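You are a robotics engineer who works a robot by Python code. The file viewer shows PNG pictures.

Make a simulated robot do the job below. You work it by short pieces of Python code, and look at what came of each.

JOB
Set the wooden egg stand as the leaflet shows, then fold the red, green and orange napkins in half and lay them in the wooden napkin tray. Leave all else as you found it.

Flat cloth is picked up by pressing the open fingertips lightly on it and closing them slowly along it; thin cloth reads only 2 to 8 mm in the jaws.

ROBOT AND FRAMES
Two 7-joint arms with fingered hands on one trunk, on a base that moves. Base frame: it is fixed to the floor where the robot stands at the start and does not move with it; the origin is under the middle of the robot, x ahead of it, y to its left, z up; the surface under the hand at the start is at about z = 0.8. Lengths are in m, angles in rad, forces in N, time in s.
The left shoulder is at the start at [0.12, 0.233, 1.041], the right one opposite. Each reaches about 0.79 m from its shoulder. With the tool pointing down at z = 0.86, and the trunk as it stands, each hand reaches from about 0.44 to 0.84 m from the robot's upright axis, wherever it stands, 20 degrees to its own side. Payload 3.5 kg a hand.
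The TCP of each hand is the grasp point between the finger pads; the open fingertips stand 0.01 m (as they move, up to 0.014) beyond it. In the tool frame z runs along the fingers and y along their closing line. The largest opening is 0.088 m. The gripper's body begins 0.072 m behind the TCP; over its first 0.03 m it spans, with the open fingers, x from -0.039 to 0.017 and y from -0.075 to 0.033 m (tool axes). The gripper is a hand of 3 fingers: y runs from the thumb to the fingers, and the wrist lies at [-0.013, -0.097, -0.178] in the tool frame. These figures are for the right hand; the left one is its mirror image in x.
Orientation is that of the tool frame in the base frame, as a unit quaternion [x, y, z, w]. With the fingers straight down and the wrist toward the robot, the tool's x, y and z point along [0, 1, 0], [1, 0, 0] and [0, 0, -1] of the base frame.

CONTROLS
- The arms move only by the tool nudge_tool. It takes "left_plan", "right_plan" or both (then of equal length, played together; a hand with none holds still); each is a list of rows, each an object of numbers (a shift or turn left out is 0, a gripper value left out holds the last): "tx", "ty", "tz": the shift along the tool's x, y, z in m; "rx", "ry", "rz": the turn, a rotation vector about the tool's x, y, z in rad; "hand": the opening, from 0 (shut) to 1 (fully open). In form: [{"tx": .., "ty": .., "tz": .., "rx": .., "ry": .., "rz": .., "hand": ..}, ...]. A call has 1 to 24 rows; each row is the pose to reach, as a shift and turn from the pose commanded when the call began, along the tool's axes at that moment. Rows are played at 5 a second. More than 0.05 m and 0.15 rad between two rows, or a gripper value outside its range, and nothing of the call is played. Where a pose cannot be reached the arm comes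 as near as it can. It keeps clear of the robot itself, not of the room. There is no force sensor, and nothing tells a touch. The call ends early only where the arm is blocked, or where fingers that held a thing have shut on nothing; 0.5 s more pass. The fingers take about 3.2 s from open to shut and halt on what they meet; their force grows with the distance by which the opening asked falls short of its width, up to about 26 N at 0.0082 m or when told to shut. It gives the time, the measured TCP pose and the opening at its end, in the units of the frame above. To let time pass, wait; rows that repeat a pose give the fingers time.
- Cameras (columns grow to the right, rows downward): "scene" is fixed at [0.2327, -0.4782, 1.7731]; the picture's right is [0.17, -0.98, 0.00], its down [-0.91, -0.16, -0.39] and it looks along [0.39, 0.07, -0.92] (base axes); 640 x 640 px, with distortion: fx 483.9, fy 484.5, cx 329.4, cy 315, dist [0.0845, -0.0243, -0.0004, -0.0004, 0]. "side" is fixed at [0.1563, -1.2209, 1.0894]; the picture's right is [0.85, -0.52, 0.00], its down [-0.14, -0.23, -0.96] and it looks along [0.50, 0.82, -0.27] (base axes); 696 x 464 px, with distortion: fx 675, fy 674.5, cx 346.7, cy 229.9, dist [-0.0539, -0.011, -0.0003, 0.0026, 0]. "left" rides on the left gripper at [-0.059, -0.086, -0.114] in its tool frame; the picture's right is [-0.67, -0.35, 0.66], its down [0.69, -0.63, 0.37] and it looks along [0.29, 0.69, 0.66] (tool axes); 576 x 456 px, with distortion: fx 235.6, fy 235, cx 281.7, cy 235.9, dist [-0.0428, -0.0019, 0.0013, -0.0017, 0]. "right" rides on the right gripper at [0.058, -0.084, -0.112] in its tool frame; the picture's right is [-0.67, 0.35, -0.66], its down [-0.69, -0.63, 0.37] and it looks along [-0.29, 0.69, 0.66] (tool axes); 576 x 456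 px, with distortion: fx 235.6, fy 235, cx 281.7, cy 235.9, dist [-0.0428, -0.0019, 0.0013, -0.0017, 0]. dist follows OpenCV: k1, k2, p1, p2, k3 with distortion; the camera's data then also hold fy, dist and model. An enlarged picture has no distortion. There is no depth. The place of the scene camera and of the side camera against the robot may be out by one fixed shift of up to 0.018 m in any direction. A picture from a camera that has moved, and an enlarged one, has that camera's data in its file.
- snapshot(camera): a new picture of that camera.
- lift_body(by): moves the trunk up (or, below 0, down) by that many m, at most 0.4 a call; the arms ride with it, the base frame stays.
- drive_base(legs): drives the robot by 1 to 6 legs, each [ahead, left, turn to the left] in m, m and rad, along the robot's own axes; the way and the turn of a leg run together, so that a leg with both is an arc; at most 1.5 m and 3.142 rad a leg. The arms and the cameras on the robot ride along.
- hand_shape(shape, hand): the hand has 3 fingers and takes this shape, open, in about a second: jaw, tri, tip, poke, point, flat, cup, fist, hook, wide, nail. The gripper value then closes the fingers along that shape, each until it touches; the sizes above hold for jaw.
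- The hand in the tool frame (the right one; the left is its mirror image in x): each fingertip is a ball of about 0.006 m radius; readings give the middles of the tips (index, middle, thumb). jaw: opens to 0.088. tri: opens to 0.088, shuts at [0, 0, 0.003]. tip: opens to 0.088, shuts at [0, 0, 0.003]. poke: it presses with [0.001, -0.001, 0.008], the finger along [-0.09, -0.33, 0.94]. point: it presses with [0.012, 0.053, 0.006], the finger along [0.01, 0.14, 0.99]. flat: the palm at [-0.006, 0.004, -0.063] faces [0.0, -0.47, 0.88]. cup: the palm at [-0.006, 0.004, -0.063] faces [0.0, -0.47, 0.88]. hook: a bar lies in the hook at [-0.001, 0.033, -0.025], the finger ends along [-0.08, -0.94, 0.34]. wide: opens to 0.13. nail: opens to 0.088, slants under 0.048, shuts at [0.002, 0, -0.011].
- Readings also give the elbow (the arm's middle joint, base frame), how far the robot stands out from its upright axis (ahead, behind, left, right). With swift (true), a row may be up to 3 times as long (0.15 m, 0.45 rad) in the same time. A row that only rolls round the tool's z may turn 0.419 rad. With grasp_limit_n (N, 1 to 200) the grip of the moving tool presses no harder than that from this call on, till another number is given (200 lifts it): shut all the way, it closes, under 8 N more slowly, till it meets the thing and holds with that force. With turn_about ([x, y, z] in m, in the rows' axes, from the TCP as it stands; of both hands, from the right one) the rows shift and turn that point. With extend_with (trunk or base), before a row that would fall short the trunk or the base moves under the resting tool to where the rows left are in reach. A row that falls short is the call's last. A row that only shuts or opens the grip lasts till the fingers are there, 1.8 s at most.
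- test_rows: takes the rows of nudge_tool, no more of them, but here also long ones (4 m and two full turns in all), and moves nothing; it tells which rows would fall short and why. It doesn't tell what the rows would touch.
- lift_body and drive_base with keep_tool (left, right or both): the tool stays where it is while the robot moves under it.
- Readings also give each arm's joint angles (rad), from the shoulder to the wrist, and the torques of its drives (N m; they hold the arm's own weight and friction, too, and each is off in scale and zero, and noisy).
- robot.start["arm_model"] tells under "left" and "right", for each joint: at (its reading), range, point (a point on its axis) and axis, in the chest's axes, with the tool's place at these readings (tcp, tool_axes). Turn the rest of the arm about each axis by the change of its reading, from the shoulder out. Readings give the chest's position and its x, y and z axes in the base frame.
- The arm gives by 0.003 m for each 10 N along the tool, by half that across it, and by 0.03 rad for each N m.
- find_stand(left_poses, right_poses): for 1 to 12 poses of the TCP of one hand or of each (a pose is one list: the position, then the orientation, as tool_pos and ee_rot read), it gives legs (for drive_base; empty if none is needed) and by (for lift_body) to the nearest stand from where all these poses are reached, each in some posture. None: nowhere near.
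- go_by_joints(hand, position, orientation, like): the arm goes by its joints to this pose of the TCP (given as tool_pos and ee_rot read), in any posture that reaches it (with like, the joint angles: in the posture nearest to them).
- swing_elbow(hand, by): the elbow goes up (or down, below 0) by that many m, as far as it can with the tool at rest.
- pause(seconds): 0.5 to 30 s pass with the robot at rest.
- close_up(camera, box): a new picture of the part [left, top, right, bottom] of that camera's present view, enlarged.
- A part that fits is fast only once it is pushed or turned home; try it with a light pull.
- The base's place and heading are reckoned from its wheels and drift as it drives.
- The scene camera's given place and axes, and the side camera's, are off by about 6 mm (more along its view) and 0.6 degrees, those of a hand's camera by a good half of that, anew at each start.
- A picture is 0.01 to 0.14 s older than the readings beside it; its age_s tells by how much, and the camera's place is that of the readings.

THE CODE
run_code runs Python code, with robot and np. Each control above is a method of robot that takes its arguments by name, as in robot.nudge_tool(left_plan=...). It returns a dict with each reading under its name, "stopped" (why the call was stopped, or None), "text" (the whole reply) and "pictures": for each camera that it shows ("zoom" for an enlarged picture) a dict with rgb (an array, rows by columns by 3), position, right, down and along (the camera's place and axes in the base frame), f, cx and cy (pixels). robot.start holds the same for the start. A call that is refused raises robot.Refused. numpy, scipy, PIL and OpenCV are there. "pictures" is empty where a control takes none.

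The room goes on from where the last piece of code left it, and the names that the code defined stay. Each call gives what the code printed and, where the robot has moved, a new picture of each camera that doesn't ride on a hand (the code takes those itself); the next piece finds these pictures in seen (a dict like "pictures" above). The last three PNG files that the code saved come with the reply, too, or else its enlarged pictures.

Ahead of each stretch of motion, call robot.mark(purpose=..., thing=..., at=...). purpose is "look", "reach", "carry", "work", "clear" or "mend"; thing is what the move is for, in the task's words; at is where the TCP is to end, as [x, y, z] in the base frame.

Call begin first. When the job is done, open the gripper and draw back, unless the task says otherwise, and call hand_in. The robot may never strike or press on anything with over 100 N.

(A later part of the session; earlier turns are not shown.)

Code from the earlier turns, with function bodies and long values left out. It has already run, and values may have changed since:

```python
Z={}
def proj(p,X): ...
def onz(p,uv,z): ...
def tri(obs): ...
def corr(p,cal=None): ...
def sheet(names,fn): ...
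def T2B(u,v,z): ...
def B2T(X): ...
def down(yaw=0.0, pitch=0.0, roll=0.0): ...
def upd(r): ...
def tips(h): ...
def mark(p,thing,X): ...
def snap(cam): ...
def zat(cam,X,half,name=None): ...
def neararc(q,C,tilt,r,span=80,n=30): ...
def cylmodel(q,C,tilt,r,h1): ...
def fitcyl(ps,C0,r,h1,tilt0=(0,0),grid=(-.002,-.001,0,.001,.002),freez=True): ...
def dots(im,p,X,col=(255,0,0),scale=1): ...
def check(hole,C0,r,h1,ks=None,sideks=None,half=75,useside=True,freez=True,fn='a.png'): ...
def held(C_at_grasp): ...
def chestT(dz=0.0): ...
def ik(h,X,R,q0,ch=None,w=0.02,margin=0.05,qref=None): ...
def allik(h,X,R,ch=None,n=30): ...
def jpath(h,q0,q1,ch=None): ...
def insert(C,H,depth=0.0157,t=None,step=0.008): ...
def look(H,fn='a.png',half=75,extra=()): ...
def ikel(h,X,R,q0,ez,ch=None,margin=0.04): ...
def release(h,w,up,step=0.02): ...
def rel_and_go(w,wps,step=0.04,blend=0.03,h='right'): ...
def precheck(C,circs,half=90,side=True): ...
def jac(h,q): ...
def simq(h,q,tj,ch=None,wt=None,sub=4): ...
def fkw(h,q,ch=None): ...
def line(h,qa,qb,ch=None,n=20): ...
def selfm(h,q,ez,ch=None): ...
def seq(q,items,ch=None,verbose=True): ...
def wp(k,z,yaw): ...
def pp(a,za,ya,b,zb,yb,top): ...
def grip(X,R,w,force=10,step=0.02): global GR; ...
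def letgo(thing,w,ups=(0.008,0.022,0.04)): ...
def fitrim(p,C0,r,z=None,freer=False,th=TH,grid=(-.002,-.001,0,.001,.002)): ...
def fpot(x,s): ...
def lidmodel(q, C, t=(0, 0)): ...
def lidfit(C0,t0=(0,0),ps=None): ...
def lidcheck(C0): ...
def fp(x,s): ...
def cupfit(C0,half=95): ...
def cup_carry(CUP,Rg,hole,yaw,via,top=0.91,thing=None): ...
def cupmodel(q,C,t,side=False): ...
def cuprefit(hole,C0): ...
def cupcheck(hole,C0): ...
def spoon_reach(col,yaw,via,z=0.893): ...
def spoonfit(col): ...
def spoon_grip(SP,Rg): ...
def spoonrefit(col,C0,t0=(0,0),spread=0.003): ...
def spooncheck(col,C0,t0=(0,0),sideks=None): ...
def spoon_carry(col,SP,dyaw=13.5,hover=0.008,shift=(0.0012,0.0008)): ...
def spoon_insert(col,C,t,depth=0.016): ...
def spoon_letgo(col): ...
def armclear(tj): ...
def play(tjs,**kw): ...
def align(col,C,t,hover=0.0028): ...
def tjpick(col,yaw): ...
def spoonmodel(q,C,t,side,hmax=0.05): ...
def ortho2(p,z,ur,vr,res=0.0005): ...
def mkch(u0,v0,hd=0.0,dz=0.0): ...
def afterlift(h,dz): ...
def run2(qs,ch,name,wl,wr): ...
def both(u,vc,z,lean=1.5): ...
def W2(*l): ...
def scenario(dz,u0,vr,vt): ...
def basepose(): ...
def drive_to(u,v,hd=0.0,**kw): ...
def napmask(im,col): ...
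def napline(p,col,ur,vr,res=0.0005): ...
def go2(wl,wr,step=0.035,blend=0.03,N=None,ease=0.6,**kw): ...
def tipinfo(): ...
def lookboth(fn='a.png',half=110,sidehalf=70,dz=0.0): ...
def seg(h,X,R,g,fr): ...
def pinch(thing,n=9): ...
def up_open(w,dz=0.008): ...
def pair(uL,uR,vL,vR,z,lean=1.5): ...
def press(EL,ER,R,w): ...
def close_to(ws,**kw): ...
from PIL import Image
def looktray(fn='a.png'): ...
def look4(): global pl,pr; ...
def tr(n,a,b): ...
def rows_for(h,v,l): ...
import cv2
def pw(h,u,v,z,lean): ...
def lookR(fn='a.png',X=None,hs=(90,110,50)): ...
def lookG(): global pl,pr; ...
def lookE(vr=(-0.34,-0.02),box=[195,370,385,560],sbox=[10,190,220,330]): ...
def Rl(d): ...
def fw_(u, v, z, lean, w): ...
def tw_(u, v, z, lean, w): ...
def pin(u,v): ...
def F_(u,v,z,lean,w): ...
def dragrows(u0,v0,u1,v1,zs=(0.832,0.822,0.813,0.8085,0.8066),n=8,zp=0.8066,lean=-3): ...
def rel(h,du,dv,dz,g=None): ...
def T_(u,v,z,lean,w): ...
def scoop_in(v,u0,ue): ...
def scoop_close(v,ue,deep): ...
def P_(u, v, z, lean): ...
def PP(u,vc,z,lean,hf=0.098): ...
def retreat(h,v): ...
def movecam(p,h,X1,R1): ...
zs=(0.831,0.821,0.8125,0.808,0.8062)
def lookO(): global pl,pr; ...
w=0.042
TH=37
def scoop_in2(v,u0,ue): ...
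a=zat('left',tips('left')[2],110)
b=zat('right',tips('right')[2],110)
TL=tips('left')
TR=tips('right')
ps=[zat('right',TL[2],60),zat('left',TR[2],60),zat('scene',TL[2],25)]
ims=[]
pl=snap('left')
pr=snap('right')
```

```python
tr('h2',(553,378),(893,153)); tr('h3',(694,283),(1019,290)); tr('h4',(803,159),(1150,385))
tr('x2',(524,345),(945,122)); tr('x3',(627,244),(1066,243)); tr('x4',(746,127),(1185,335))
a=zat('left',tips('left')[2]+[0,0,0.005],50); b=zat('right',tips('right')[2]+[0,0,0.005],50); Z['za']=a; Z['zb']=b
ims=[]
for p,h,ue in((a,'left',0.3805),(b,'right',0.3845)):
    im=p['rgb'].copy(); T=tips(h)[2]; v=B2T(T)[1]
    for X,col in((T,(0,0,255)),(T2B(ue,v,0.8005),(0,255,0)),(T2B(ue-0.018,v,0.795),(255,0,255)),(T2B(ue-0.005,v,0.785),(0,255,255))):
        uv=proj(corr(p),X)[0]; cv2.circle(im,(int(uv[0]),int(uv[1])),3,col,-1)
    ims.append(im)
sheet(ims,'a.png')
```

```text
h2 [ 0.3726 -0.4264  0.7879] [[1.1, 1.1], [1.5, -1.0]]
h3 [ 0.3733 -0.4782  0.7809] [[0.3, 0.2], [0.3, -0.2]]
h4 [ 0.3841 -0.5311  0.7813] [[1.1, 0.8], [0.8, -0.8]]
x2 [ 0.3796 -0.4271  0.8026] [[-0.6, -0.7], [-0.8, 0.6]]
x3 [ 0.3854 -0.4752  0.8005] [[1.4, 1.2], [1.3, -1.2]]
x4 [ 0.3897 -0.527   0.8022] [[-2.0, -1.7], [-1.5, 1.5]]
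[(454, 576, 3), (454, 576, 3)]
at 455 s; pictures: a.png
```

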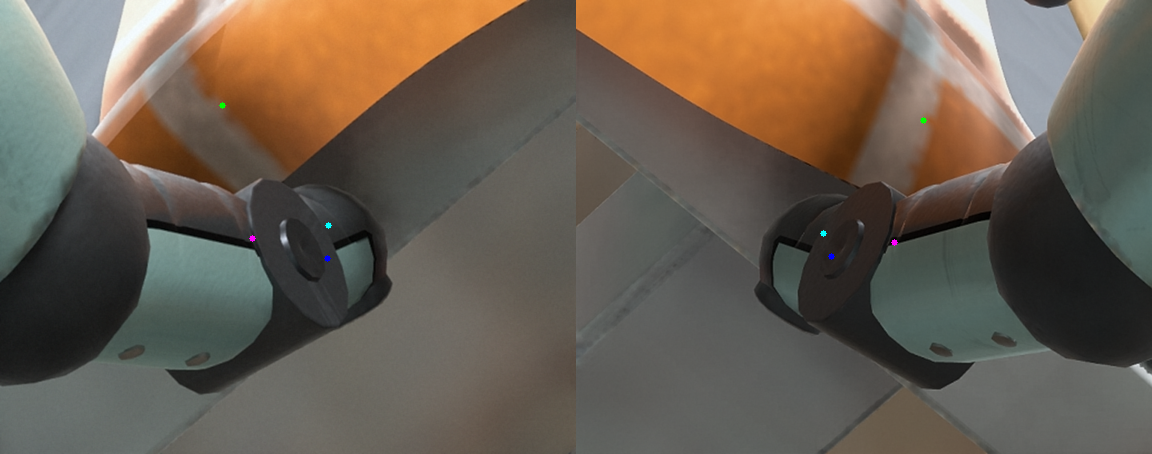

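```python
def dip(v,ue):
    return [T_(ue-0.0155,v,0.7815,TH,0.0475),T_(ue-0.0195,v,0.777,TH,0.053),T_(ue-0.0205,v,0.7735,TH,0.058),T_(ue-0.016,v,0.7725,TH,0.058),T_(ue-0.0105,v,0.7725,TH,0.058),T_(ue-0.0075,v,0.773,TH,0.058)]
mark('mend','orange napkin',T2B(0.399,-0.578,0.796))
play({'left':dip(-0.379,0.3805),'right':dip(-0.578,0.3845)},minel=0.90); tipinfo()
def lookT():
    ims=[]
    for h,ue in(('left',0.3805),('right',0.3845)):
        v=B2T(tips(h)[2])[1]; p=zat(h,T2B(ue-0.008,v,0.793),65); im=p['rgb'].copy(); T=tips(h)[2]
        for X,col in((T,(0,0,255)),(T2B(ue,v,0.8005),(0,255,0)),(T2B(ue-0.018,v,0.795),(255,0,255)),(T2B(ue-0.005,v,0.785),(0,255,255))):
            uv=proj(corr(p),X)[0]; cv2.circle(im,(int(uv[0]),int(uv[1])),3,col,-1)
        ims.append(im)
    sheet(ims+[zat('scene',T2B(0.38,-0.37,0.80),25)['rgb']],'a.png')
lookT()
```

```text
arm to spoon tops 0.748
left uvz [ 0.3996 -0.3787  0.7961] yaw -0.1 tilt [ 0.605 -0.002 -0.796] w 0.0564 q [ 1.56  0.5  -1.57  1.92  0.71 -2.14  2.6 ] elbow [ 0.249 -0.09   0.957]
right uvz [ 0.4025 -0.5775  0.7953] yaw 0.0 tilt [ 0.602  0.004 -0.799] w 0.0566 q [ 0.81  1.21 -0.94  2.27  0.15 -1.41  1.99] elbow [ 0.091 -0.845  0.928]
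stopped None t 456.8
left [[0.4293, -0.3836, 0.8149], [0.4297, -0.3699, 0.815], [0.3725, -0.3782, 0.7722]] 0.0564
right [[0.4318, -0.5724, 0.8138], [0.4323, -0.5875, 0.8139], [0.3753, -0.5775, 0.7714]] 0.0566
[(454, 576, 3), (454, 576, 3), (640, 640, 3)]
at 457 s; pictures: scene, side, a.png
```

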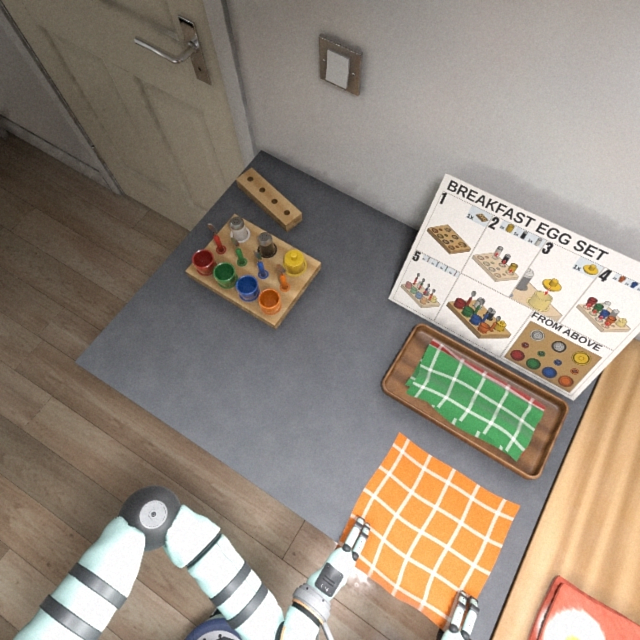

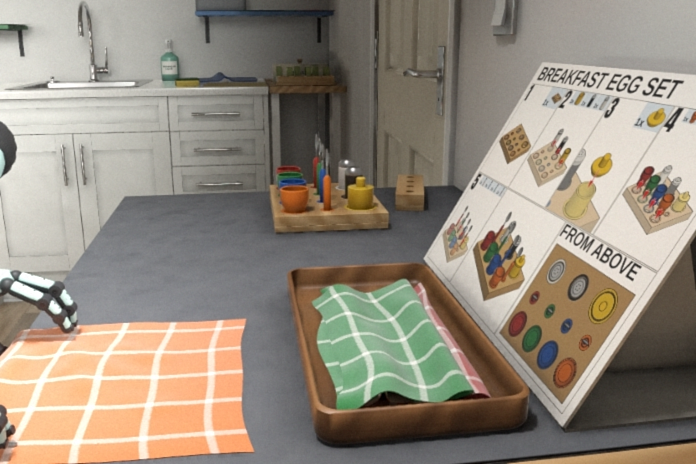

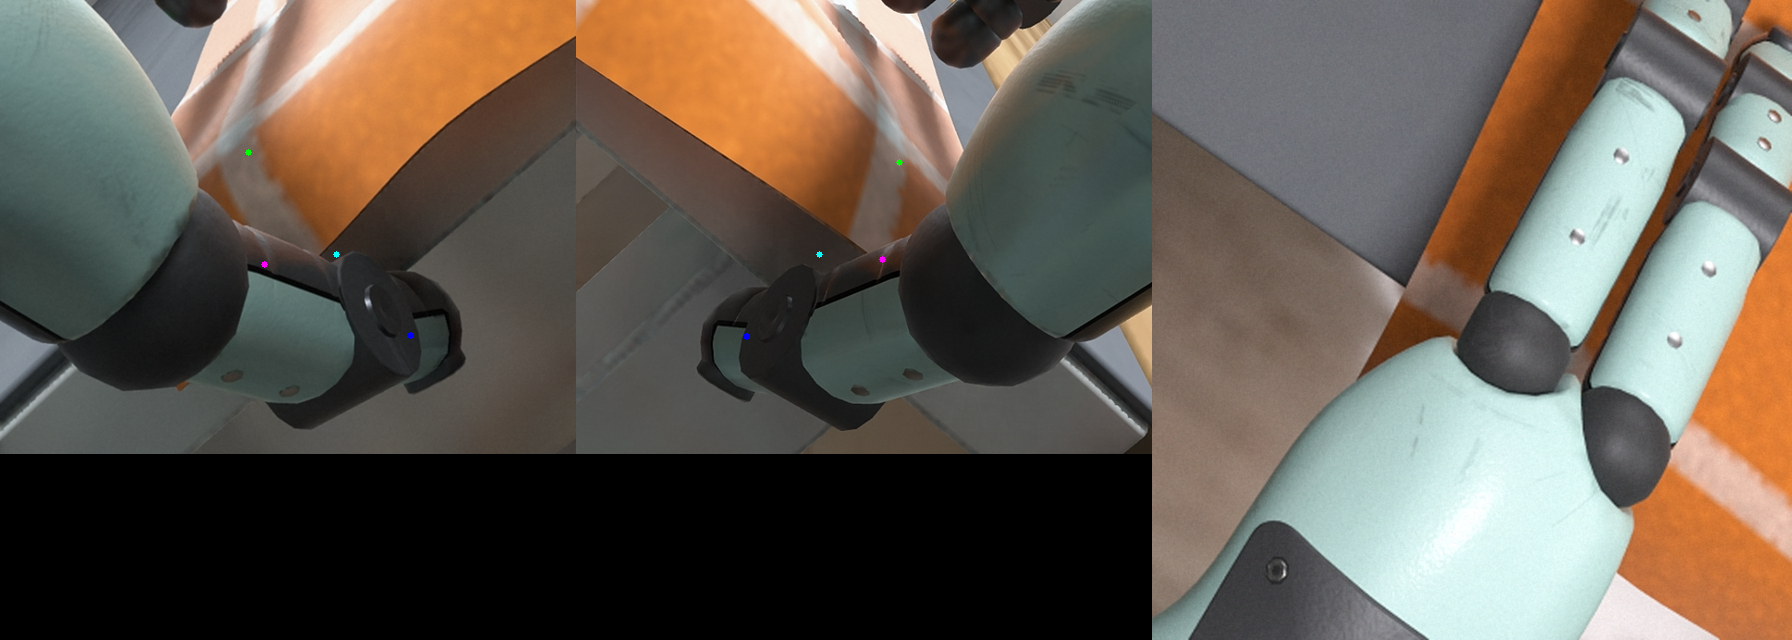

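```python
w=0.058
def back(v,u0,d):
    l=[F_(u0-0.6*d,v,0.8125,TH,w),F_(u0-d,v,0.8095,TH,w),F_(u0-d,v,0.8062,TH,w)]
    l+=[F_(u0-d+d*f,v,0.8062,TH,w) for f in (0.3,0.7,1.0)]+[F_(u0,v,0.8062,TH,w),F_(u0-0.001,v,0.8135,TH,w)]
    return l
play({'left':back(-0.379,0.427,0.009),'right':back(-0.578,0.4305,0.007)},minel=0.90); tipinfo()
lookT()
```

```text
arm to spoon tops 0.750
left uvz [ 0.3958 -0.3786  0.7953] yaw -0.1 tilt [ 0.604 -0.001 -0.797] w 0.0568 q [ 1.55  0.5  -1.56  1.93  0.71 -2.15  2.61] elbow [ 0.248 -0.09   0.955]
right uvz [ 0.3997 -0.578   0.7957] yaw -0.5 tilt [ 0.6   -0.002 -0.8  ] w 0.0574 q [ 0.81  1.21 -0.94  2.28  0.16 -1.43  2.  ] elbow [ 0.091 -0.845  0.928]
stopped None t 458.9
left [[0.4255, -0.3835, 0.814], [0.426, -0.3698, 0.8141], [0.3687, -0.378, 0.7715]] 0.0568
right [[0.429, -0.5732, 0.8142], [0.4305, -0.5877, 0.8146], [0.3725, -0.5778, 0.7719]] 0.0574
[(454, 576, 3), (454, 576, 3), (640, 640, 3)]
at 459 s; pictures: scene, side, a.png
```

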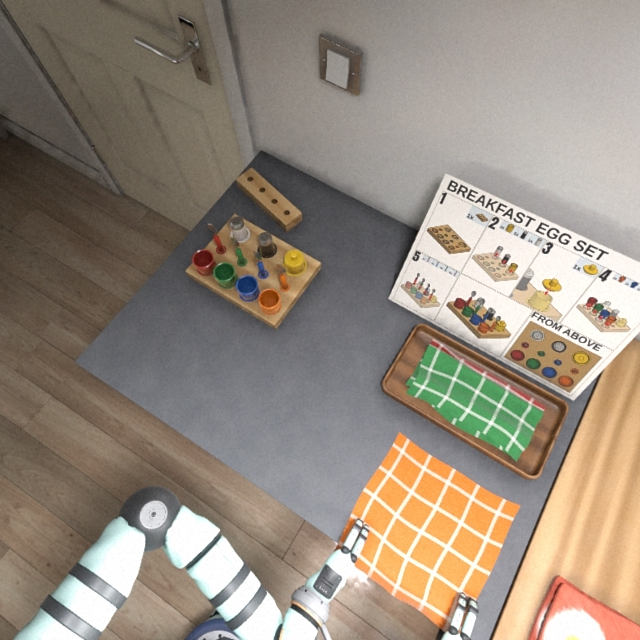

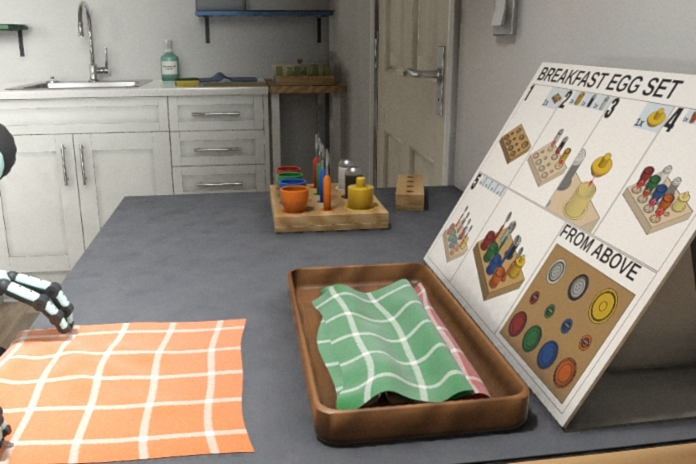

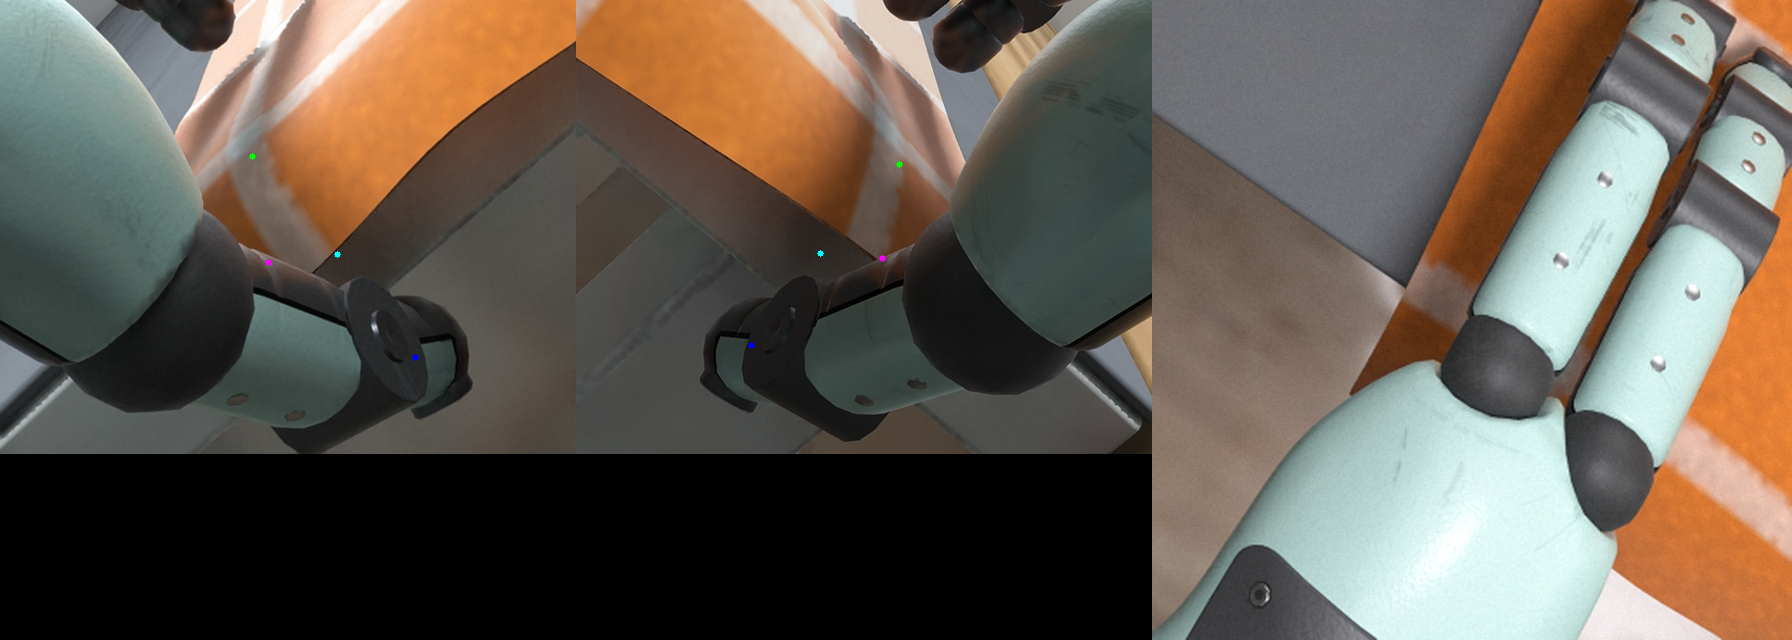

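```python
def rise(v,ue):
    P=[(-0.0080,0.774,0.058),(-0.0068,0.779,0.058),(-0.0072,0.785,0.055),(-0.0085,0.791,0.051),(-0.0095,0.797,0.047),(-0.009,0.802,0.043),(-0.0065,0.8068,0.039),(-0.0055,0.8085,0.036)]
    return [T_(ue+du,v,z,TH,w) for du,z,w in P]
mark('reach','orange napkin',T2B(0.392,-0.578,0.82))
play({'left':rise(-0.379,0.3805),'right':rise(-0.578,0.3845)},minel=0.90); tipinfo()
pl=snap('left'); pr=snap('right')
sheet([np.array(Image.fromarray(pl['rgb']).resize((864,684))),np.array(Image.fromarray(pr['rgb']).resize((864,684)))],'b.png')
lookT()
```

```text
arm to spoon tops 0.747
left uvz [ 0.3934 -0.3791  0.8249] yaw 0.3 tilt [ 0.597  0.001 -0.802] w 0.037 q [ 1.57  0.51 -1.49  1.98  0.79 -2.22  2.58] elbow [ 0.25  -0.087  0.965]
right uvz [ 0.3971 -0.5774  0.8247] yaw 0.4 tilt [ 0.598 -0.006 -0.802] w 0.0363 q [ 0.85  1.25 -0.9   2.34  0.27 -1.47  1.96] elbow [ 0.093 -0.85   0.944]
stopped None t 461.3
left [[0.4146, -0.3842, 0.837], [0.4143, -0.3706, 0.8367], [0.3744, -0.3785, 0.8081]] 0.037
right [[0.4173, -0.5724, 0.836], [0.4179, -0.5873, 0.8368], [0.3787, -0.5774, 0.8076]] 0.0363
[(684, 864, 3), (684, 864, 3)]
[(454, 576, 3), (454, 576, 3), (640, 640, 3)]
at 461 s; pictures: scene, side, b.png, a.png
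```

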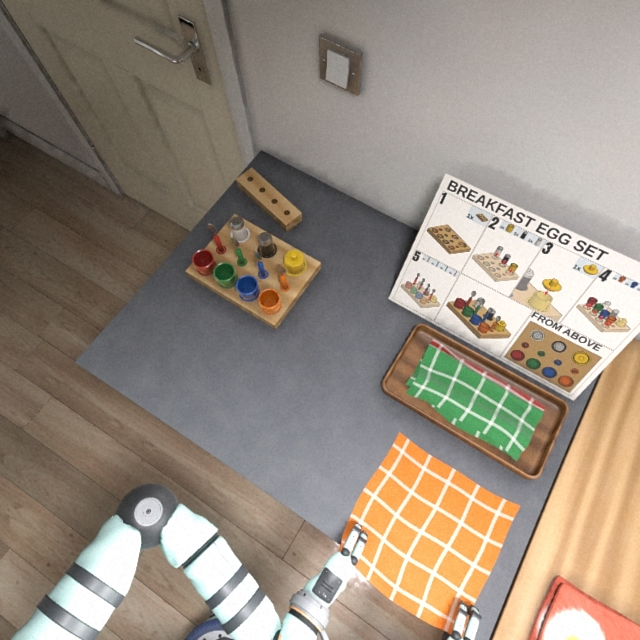

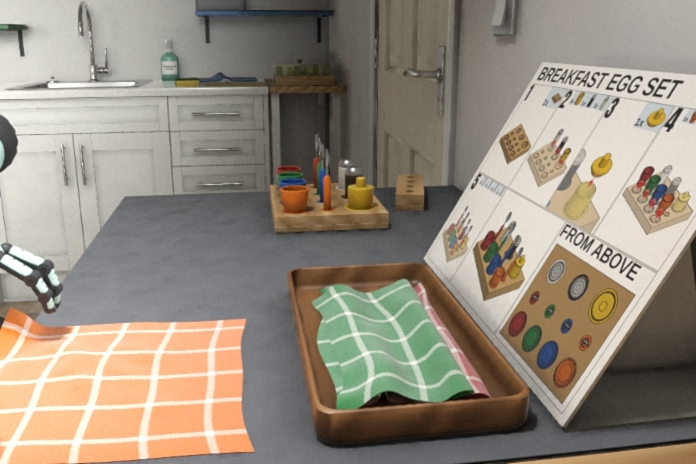

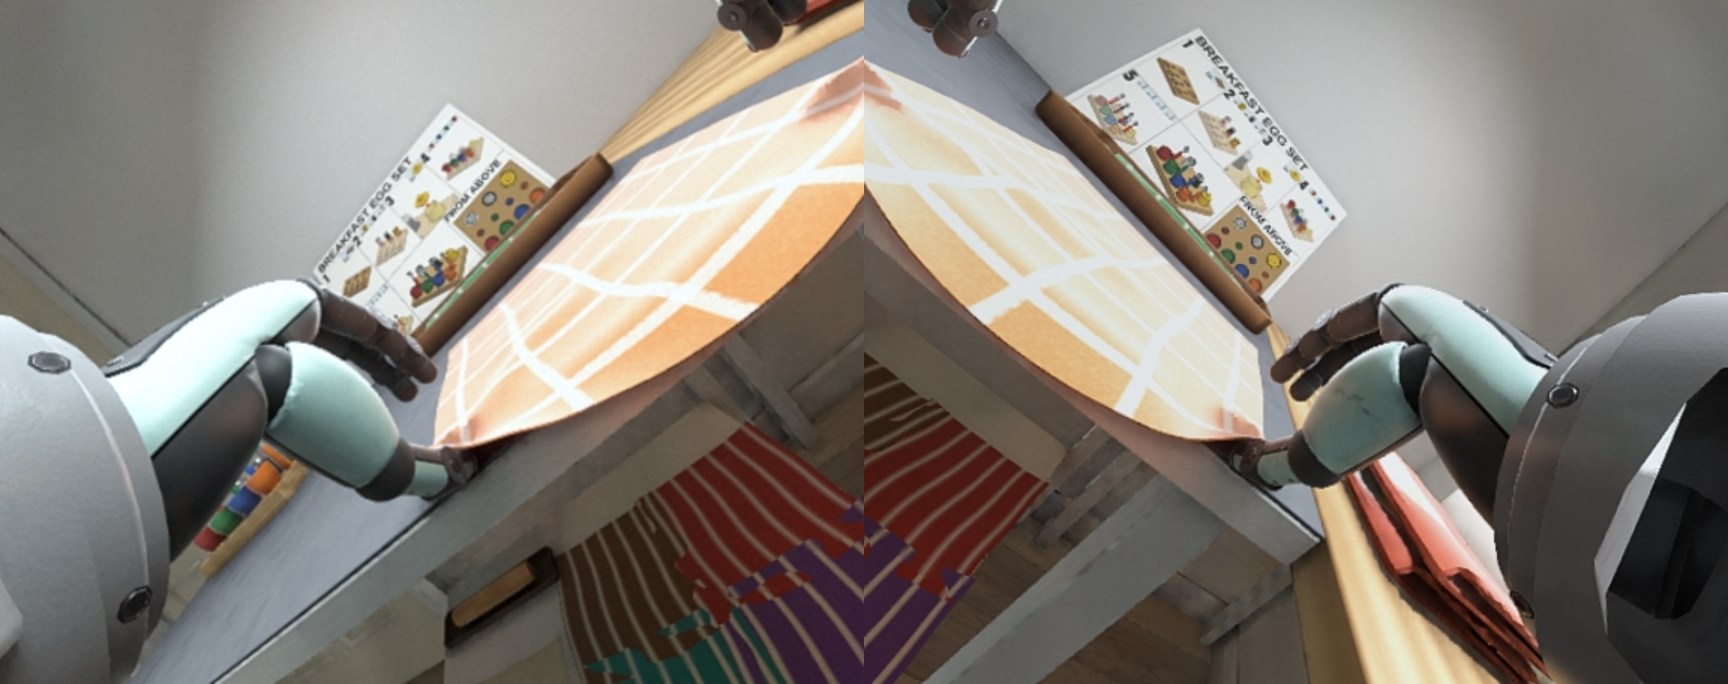

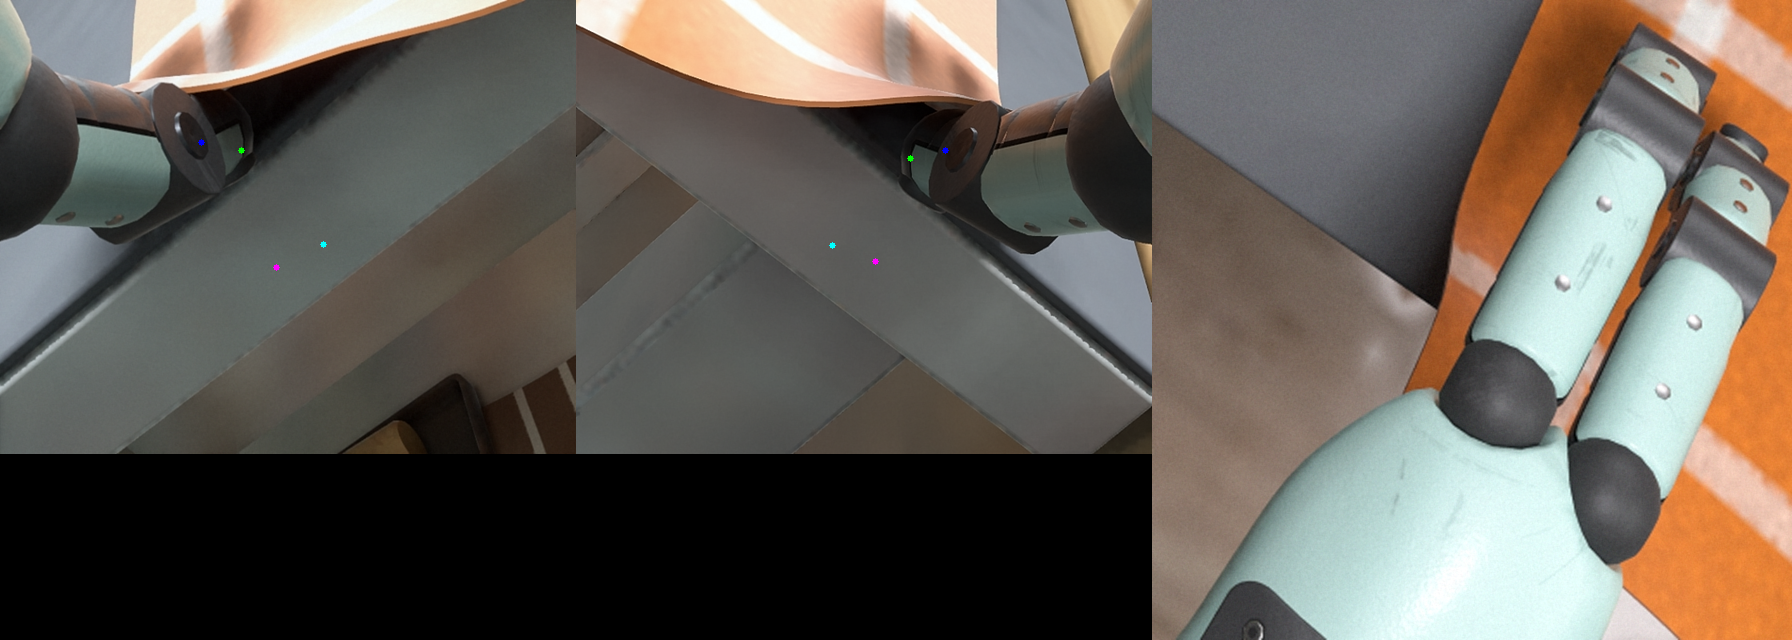

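```python
def close_on(v,ue):
    return [T_(ue-0.0055+0.003*min(1,(k+1)/4),v,0.8092,TH,max(0.001,0.036-0.0055*(k+1)))[:2]+(0.0,) for k in range(8)]
play({'left':close_on(-0.379,0.3805),'right':close_on(-0.578,0.3845)},minel=0.90,grasp_limit_n=10); tipinfo()
a=zat('left',tips('left')[2],90); b=zat('right',tips('right')[2],90); c=zat('scene',T2B(0.38,-0.37,0.81),25); sheet([a['rgb'],b['rgb'],c['rgb']],'a.png')
```

```text
arm to spoon tops 0.752
left uvz [ 0.3809 -0.3791  0.8148] yaw 0.3 tilt [ 0.599  0.    -0.801] w 0.0 q [ 1.54  0.5  -1.51  2.    0.79 -2.27  2.63] elbow [ 0.247 -0.088  0.955]
right uvz [ 0.3859 -0.5785  0.8153] yaw 0.1 tilt [ 0.607  0.003 -0.795] w 0.0 q [ 0.81  1.26 -0.92  2.36  0.2  -1.47  2.01] elbow [ 0.085 -0.852  0.942]
stopped None t 463.3
left [[0.3835, -0.3848, 0.813], [0.383, -0.3696, 0.8123], [0.3754, -0.3804, 0.8069]] 0.0
right [[0.3896, -0.5728, 0.8136], [0.3917, -0.5869, 0.8135], [0.3813, -0.5781, 0.8063]] 0.0
[(454, 576, 3), (454, 576, 3), (640, 640, 3)]
at 464 s; pictures: scene, side, a.png
```

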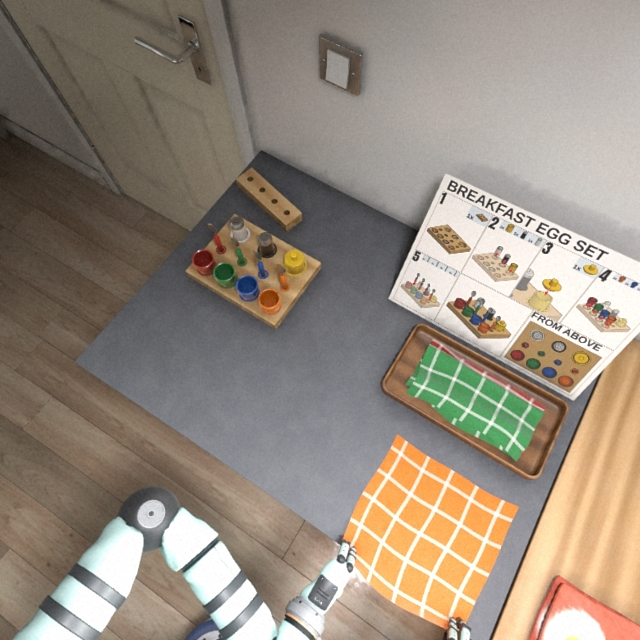

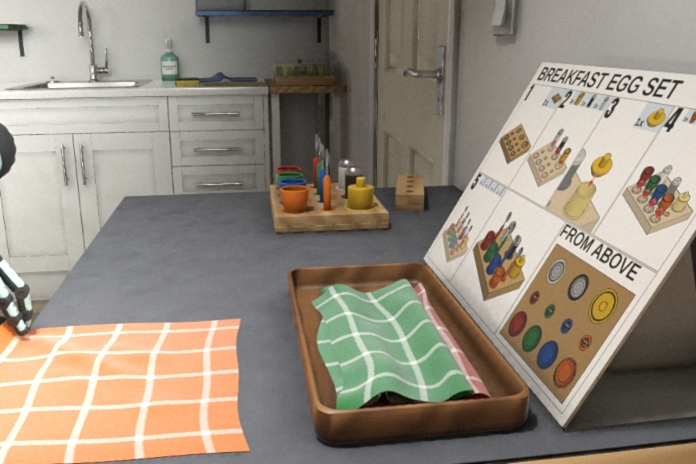

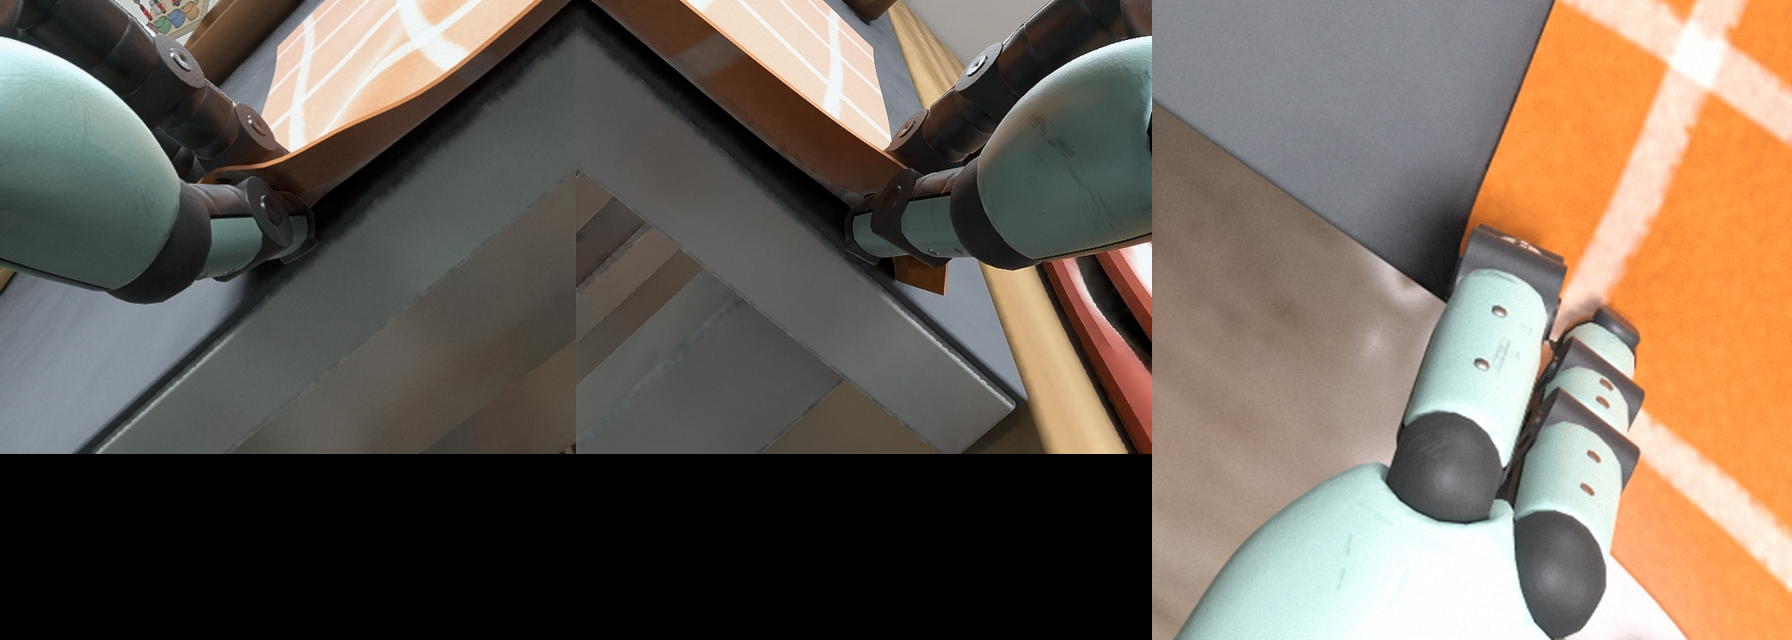

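```python
HF=0.0995
wl=[P_(0.398,-0.379,0.865,33),P_(0.44,-0.373,0.98,21),P_(0.464,-0.357,1.102,8)]
wr=[P_(0.402,-0.578,0.865,33),P_(0.442,-0.572,0.98,21),P_(0.465,-0.556,1.102,8)]
mark('carry','orange napkin',wr[-1][0])
go2(wl,wr,step=0.026,minel=0.90); tipinfo()
pl=snap('left'); pr=snap('right')
sheet([np.array(Image.fromarray(pl['rgb']).resize((864,684))),np.array(Image.fromarray(pr['rgb']).resize((864,684)))],'b.png')
```

```text
arm to spoon tops 0.720
left uvz [ 0.463  -0.3575  1.1059] yaw -0.5 tilt [ 0.148  0.003 -0.989] w 0.0 q [ 2.1   0.63 -0.97  1.39  1.76 -2.09  1.8 ] elbow [ 0.244 -0.101  1.148]
right uvz [ 0.4652 -0.5565  1.1053] yaw 0.2 tilt [ 0.137  0.001 -0.991] w 0.0 q [ 1.86  1.15 -0.81  1.65  1.85 -1.98  1.5 ] elbow [ 0.194 -0.767  1.122]
stopped None t 467.8
left [[0.4651, -0.3614, 1.1035], [0.4618, -0.3477, 1.1029], [0.4563, -0.3583, 1.1013]] 0.0
right [[0.4675, -0.5532, 1.1022], [0.4694, -0.5648, 1.1009], [0.4583, -0.5576, 1.1008]] 0.0
[(684, 864, 3), (684, 864, 3)]
at 469 s; pictures: scene, side, b.png
```

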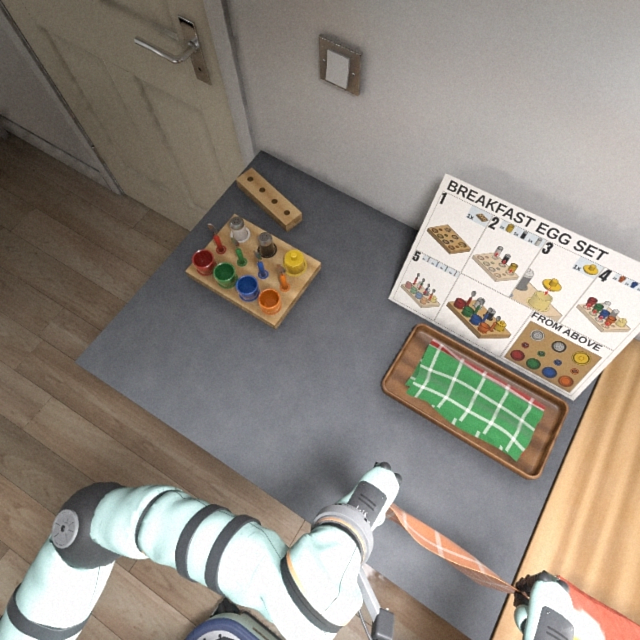

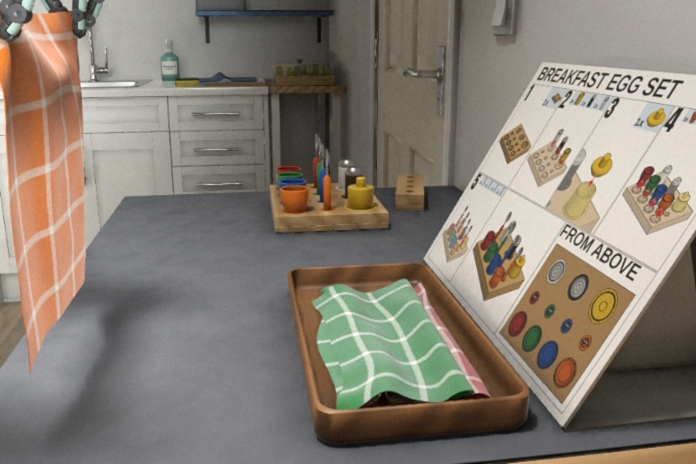

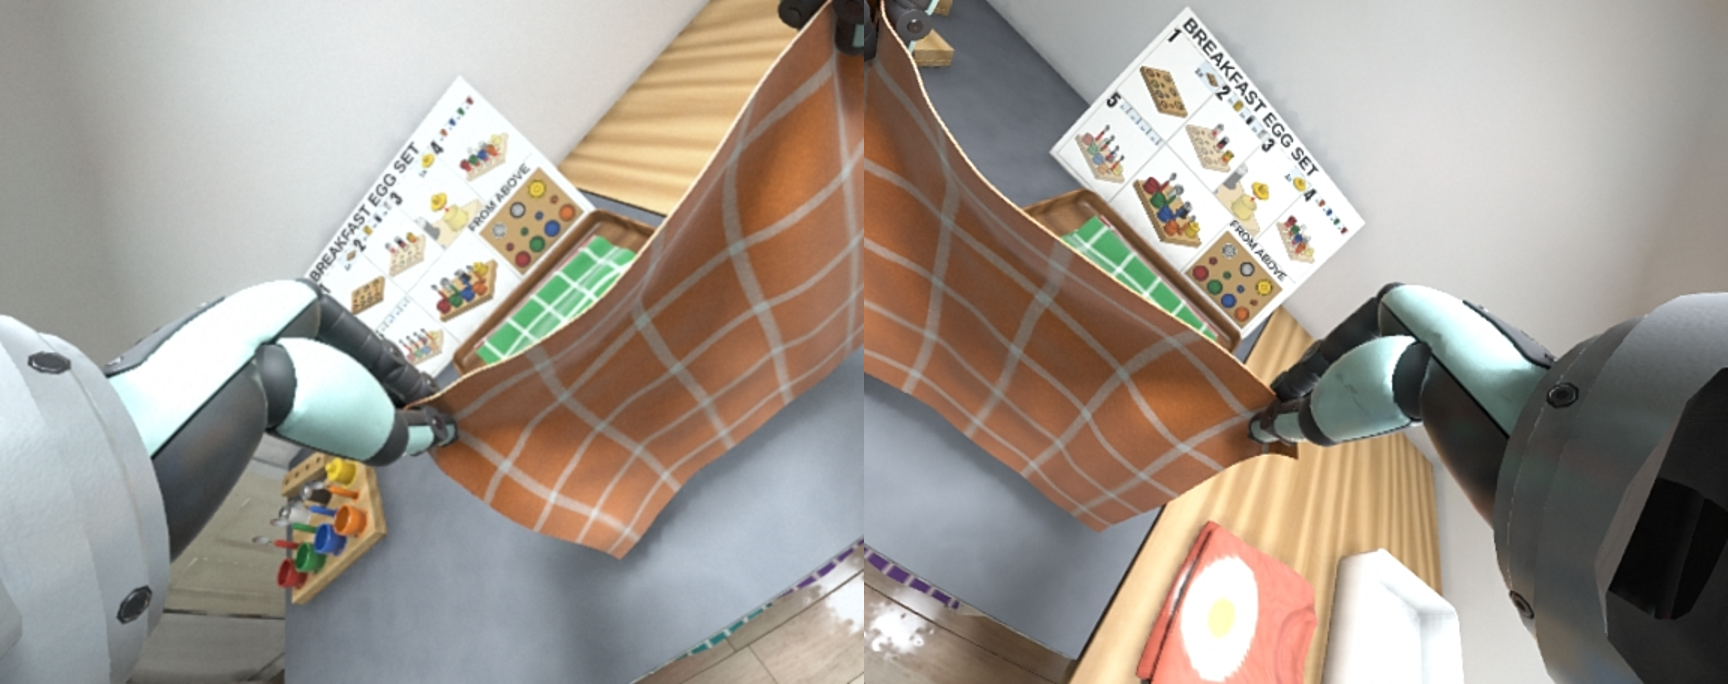

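```python
tr('b2',(678,490),(903,390)); tr('b3',(733,445),(968,434)); tr('b4',(789,400),(1021,474))
ps=snap('side')
X,e=tri([(corr(ps),(30,374)),(corr(pr),((1098-864)/1.5,532/1.5))]); print('BR',B2T(X).round(4),e)
X,e=tri([(corr(ps),(85,281)),(corr(pl),(619/1.5,559/1.5))]); print('BL',B2T(X).round(4),e)
tr('t2',(527,355),(937,130)); tr('t3',(645,248),(1060,238)); tr('t4',(742,122),(1180,322))
VC=-0.443; HF=0.101
mark('carry','orange napkin',T2B(0.67,VC-HF,1.095))
drive_to(0.045,-0.355)
wl,wr=W2(PP(0.672,VC,1.092,8,HF))
go2(wl,wr,step=0.012)
look4()
```

```text
b2 [ 0.4562 -0.4006  0.8789] [[0.3, 0.3], [0.4, -0.3]]
b3 [ 0.4595 -0.4514  0.8767] [[0.5, 0.5], [0.6, -0.5]]
b4 [ 0.4588 -0.499   0.8796] [[1.7, 1.3], [1.3, -1.3]]
BR [ 0.4568 -0.579   0.8623] [array([ 3.7, -1.5]), array([-0.7,  2.3])]
BL [ 0.4432 -0.3269  0.8451] [array([ 5.3, -2.4]), array([4.6, 3.5])]
t2 [ 0.4504 -0.4041  1.1061] [[0.9, 0.9], [1.1, -0.9]]
t3 [ 0.4477 -0.4538  1.1099] [[-1.0, -0.9], [-1.0, 0.8]]
t4 [ 0.4556 -0.5003  1.1121] [[-1.3, -1.0], [-1.0, 0.9]]
base [ 0.0386 -0.3553  0.    ] heading 0.4
left uvz [ 0.6621 -0.3563  1.1048] yaw -0.4 tilt [ 0.141  0.003 -0.99 ] w 0.0 q [ 2.1   0.62 -0.97  1.38  1.76 -2.09  1.8 ] elbow [ 0.441 -0.1    1.148]
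right uvz [ 0.664  -0.554   1.1032] yaw 0.2 tilt [ 0.138  0.003 -0.99 ] w 0.0 q [ 1.86  1.15 -0.81  1.66  1.84 -1.98  1.5 ] elbow [ 0.391 -0.765  1.121]
stopped None t 471.6
arm to spoon tops 0.630
left uvz [ 0.6701 -0.3413  1.096 ] yaw 0.1 tilt [ 0.143  0.004 -0.99 ] w 0.0 q [ 2.06  0.65 -0.97  1.4   1.73 -2.06  1.78] elbow [ 0.442 -0.088  1.14 ]
right uvz [ 0.67   -0.5439  1.0962] yaw 0.1 tilt [ 0.138 -0.    -0.99 ] w 0.0 q [ 1.86  1.12 -0.83  1.64  1.81 -1.96  1.51] elbow [ 0.398 -0.757  1.118]
stopped None t 473.3
[(460, 696, 3), (640, 640, 3)]
[(684, 864, 3), (684, 864, 3)]
at 474 s; pictures: scene, side, a.png, b.png
```

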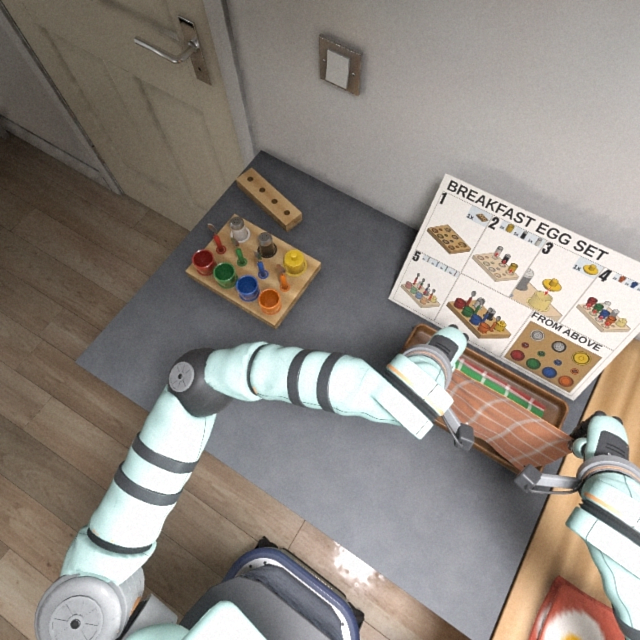

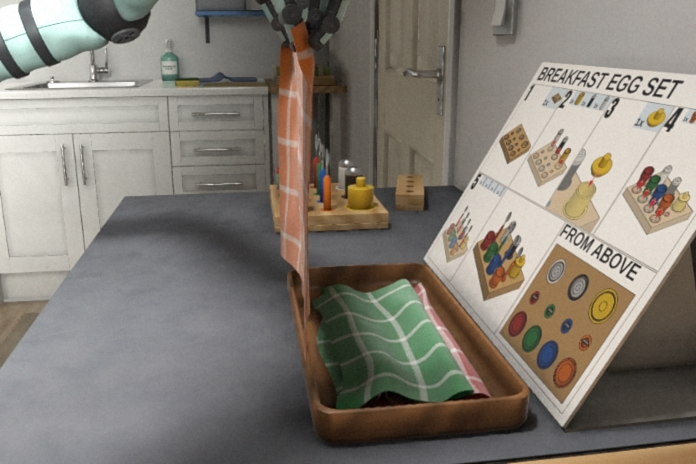

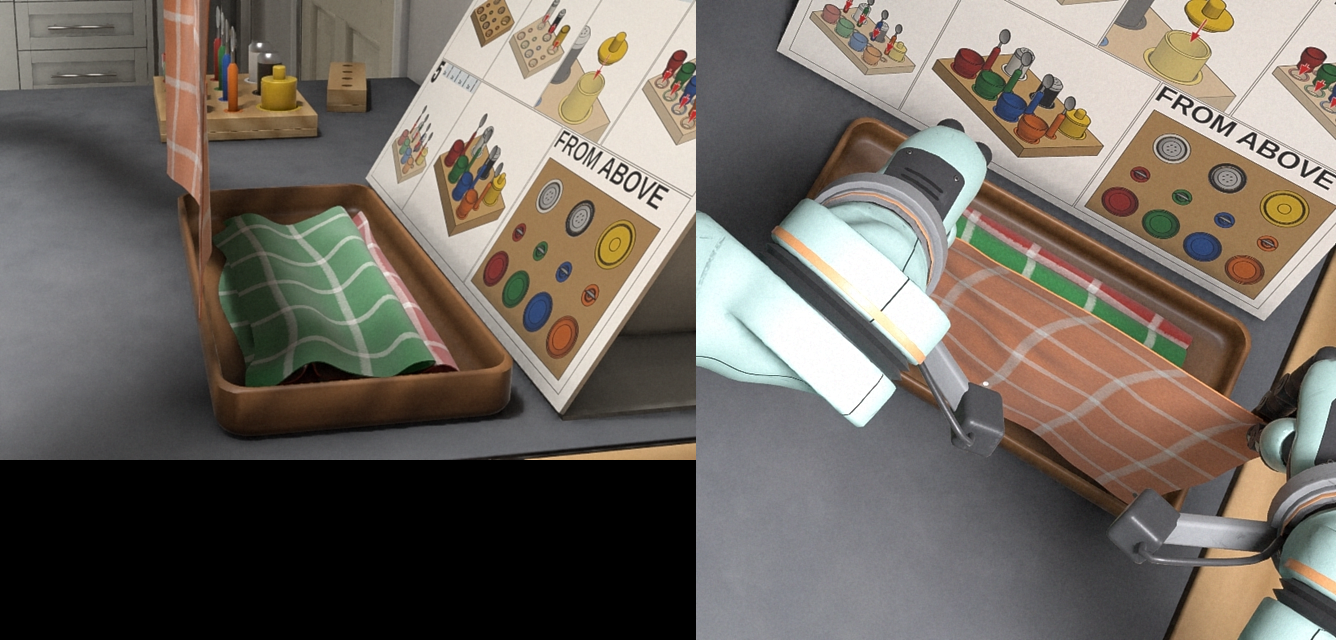

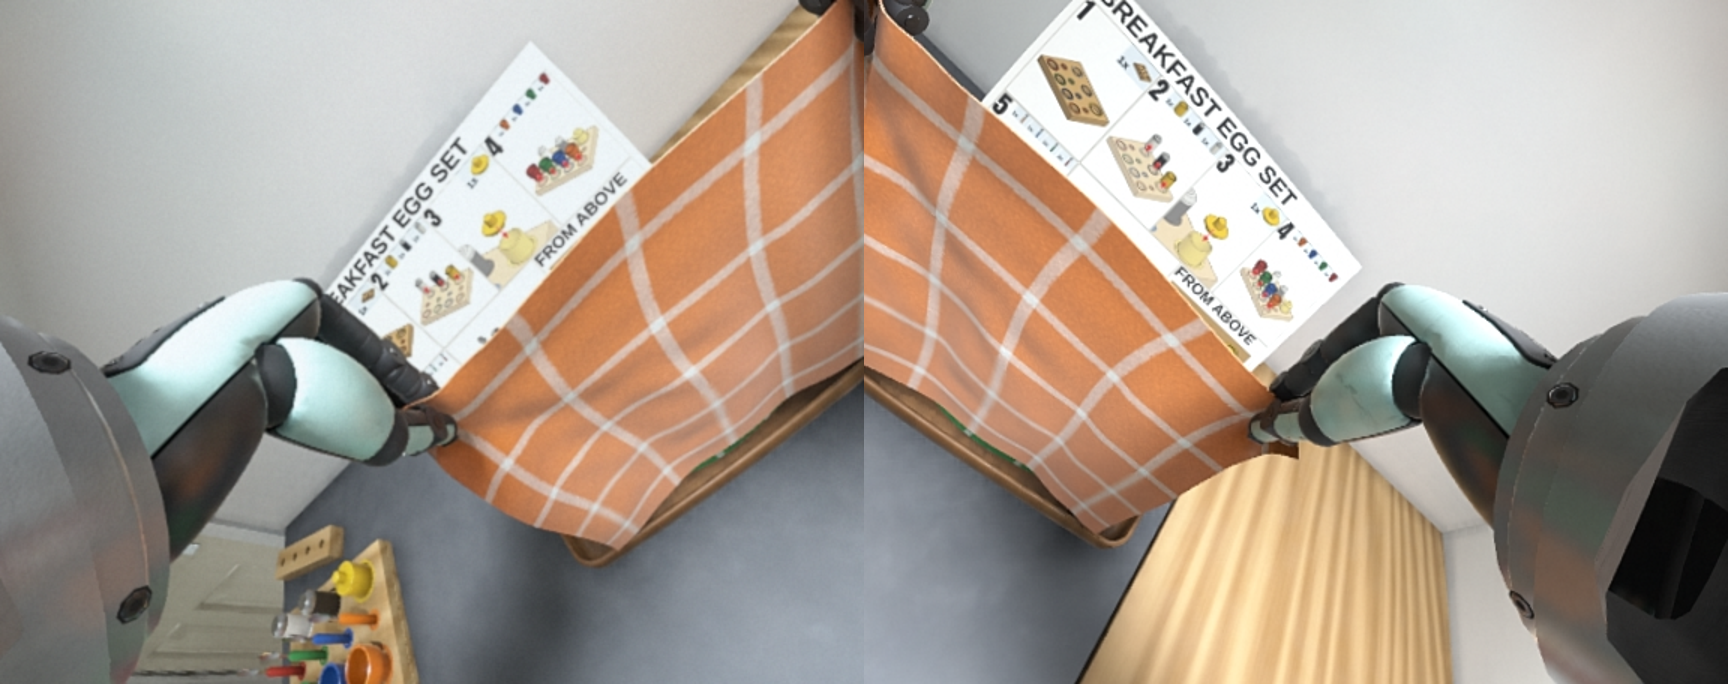

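```python
plo=movecam(corr(pl),'left',T2B(0.666,-0.3418,1.0945),down(np.radians(0.2),np.arcsin(0.144)))
pro=movecam(corr(pr),'right',T2B(0.6658,-0.5415,1.0946),down(np.radians(0.1),np.arcsin(0.143)))
for n,po,a,p,b,z in(('L tray',plo,(590,561),corr(pl),(590,567),0.805),('L leaflet top',plo,(531,38),corr(pl),(530,41),1.065),('R tray',pro,(1120-864,548),corr(pr),(1112-864,548),0.805),('R leaflet',pro,(1366-864,271),corr(pr),(1362-864,267),1.065),('L stand',plo,(388,536),corr(pl),(385,540),0.82)):
    A=B2T(onz(po,np.array(a)/1.5,z))[0]; Bq=B2T(onz(p,np.array(b)/1.5,z))[0]; print(n,A.round(4),(Bq-A).round(4))
tr('b2',(676,483),(911,392)); tr('b3',(733,445),(975,432)); tr('b4',(789,399),(1030,468))
X,e=tri([(corr(Z['ts']),(200,318)),(corr(pr),((1101-864)/1.5,535/1.5))]); print('BR',B2T(X).round(4),e)
X,e=tri([(corr(Z['ts']),(168,178)),(corr(pl),(619/1.5,550/1.5))]); print('BL',B2T(X).round(4),e)
```

```text
L tray [ 0.6691 -0.2776  0.805 ] [0.0003 0.0052 0.    ]
L leaflet top [ 1.0077 -0.6043  1.065 ] [0.0003 0.0039 0.    ]
R tray [ 0.6749 -0.6019  0.805 ] [-0.0006  0.004   0.    ]
R leaflet [ 1.0054 -0.6064  1.065 ] [0.0015 0.0056 0.    ]
L stand [ 0.8247 -0.0367  0.82  ] [0.0041 0.0111 0.    ]
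b2 [ 0.6725 -0.3858  0.8466] [[1.5, 1.6], [1.9, -1.4]]
b3 [ 0.6755 -0.4379  0.8419] [[-0.4, -0.4], [-0.5, 0.3]]
b4 [ 0.6758 -0.4888  0.8489] [[-0.3, -0.3], [-0.3, 0.3]]
BR [ 0.659  -0.5693  0.8558] [array([ 7. , -2.5]), array([-2.2,  3.2])]
BL [ 0.6529 -0.3178  0.8558] [array([ 2.9, -0.9]), array([1.6, 2. ])]
at 474 s; pictures: none, as the robot has not moved
```

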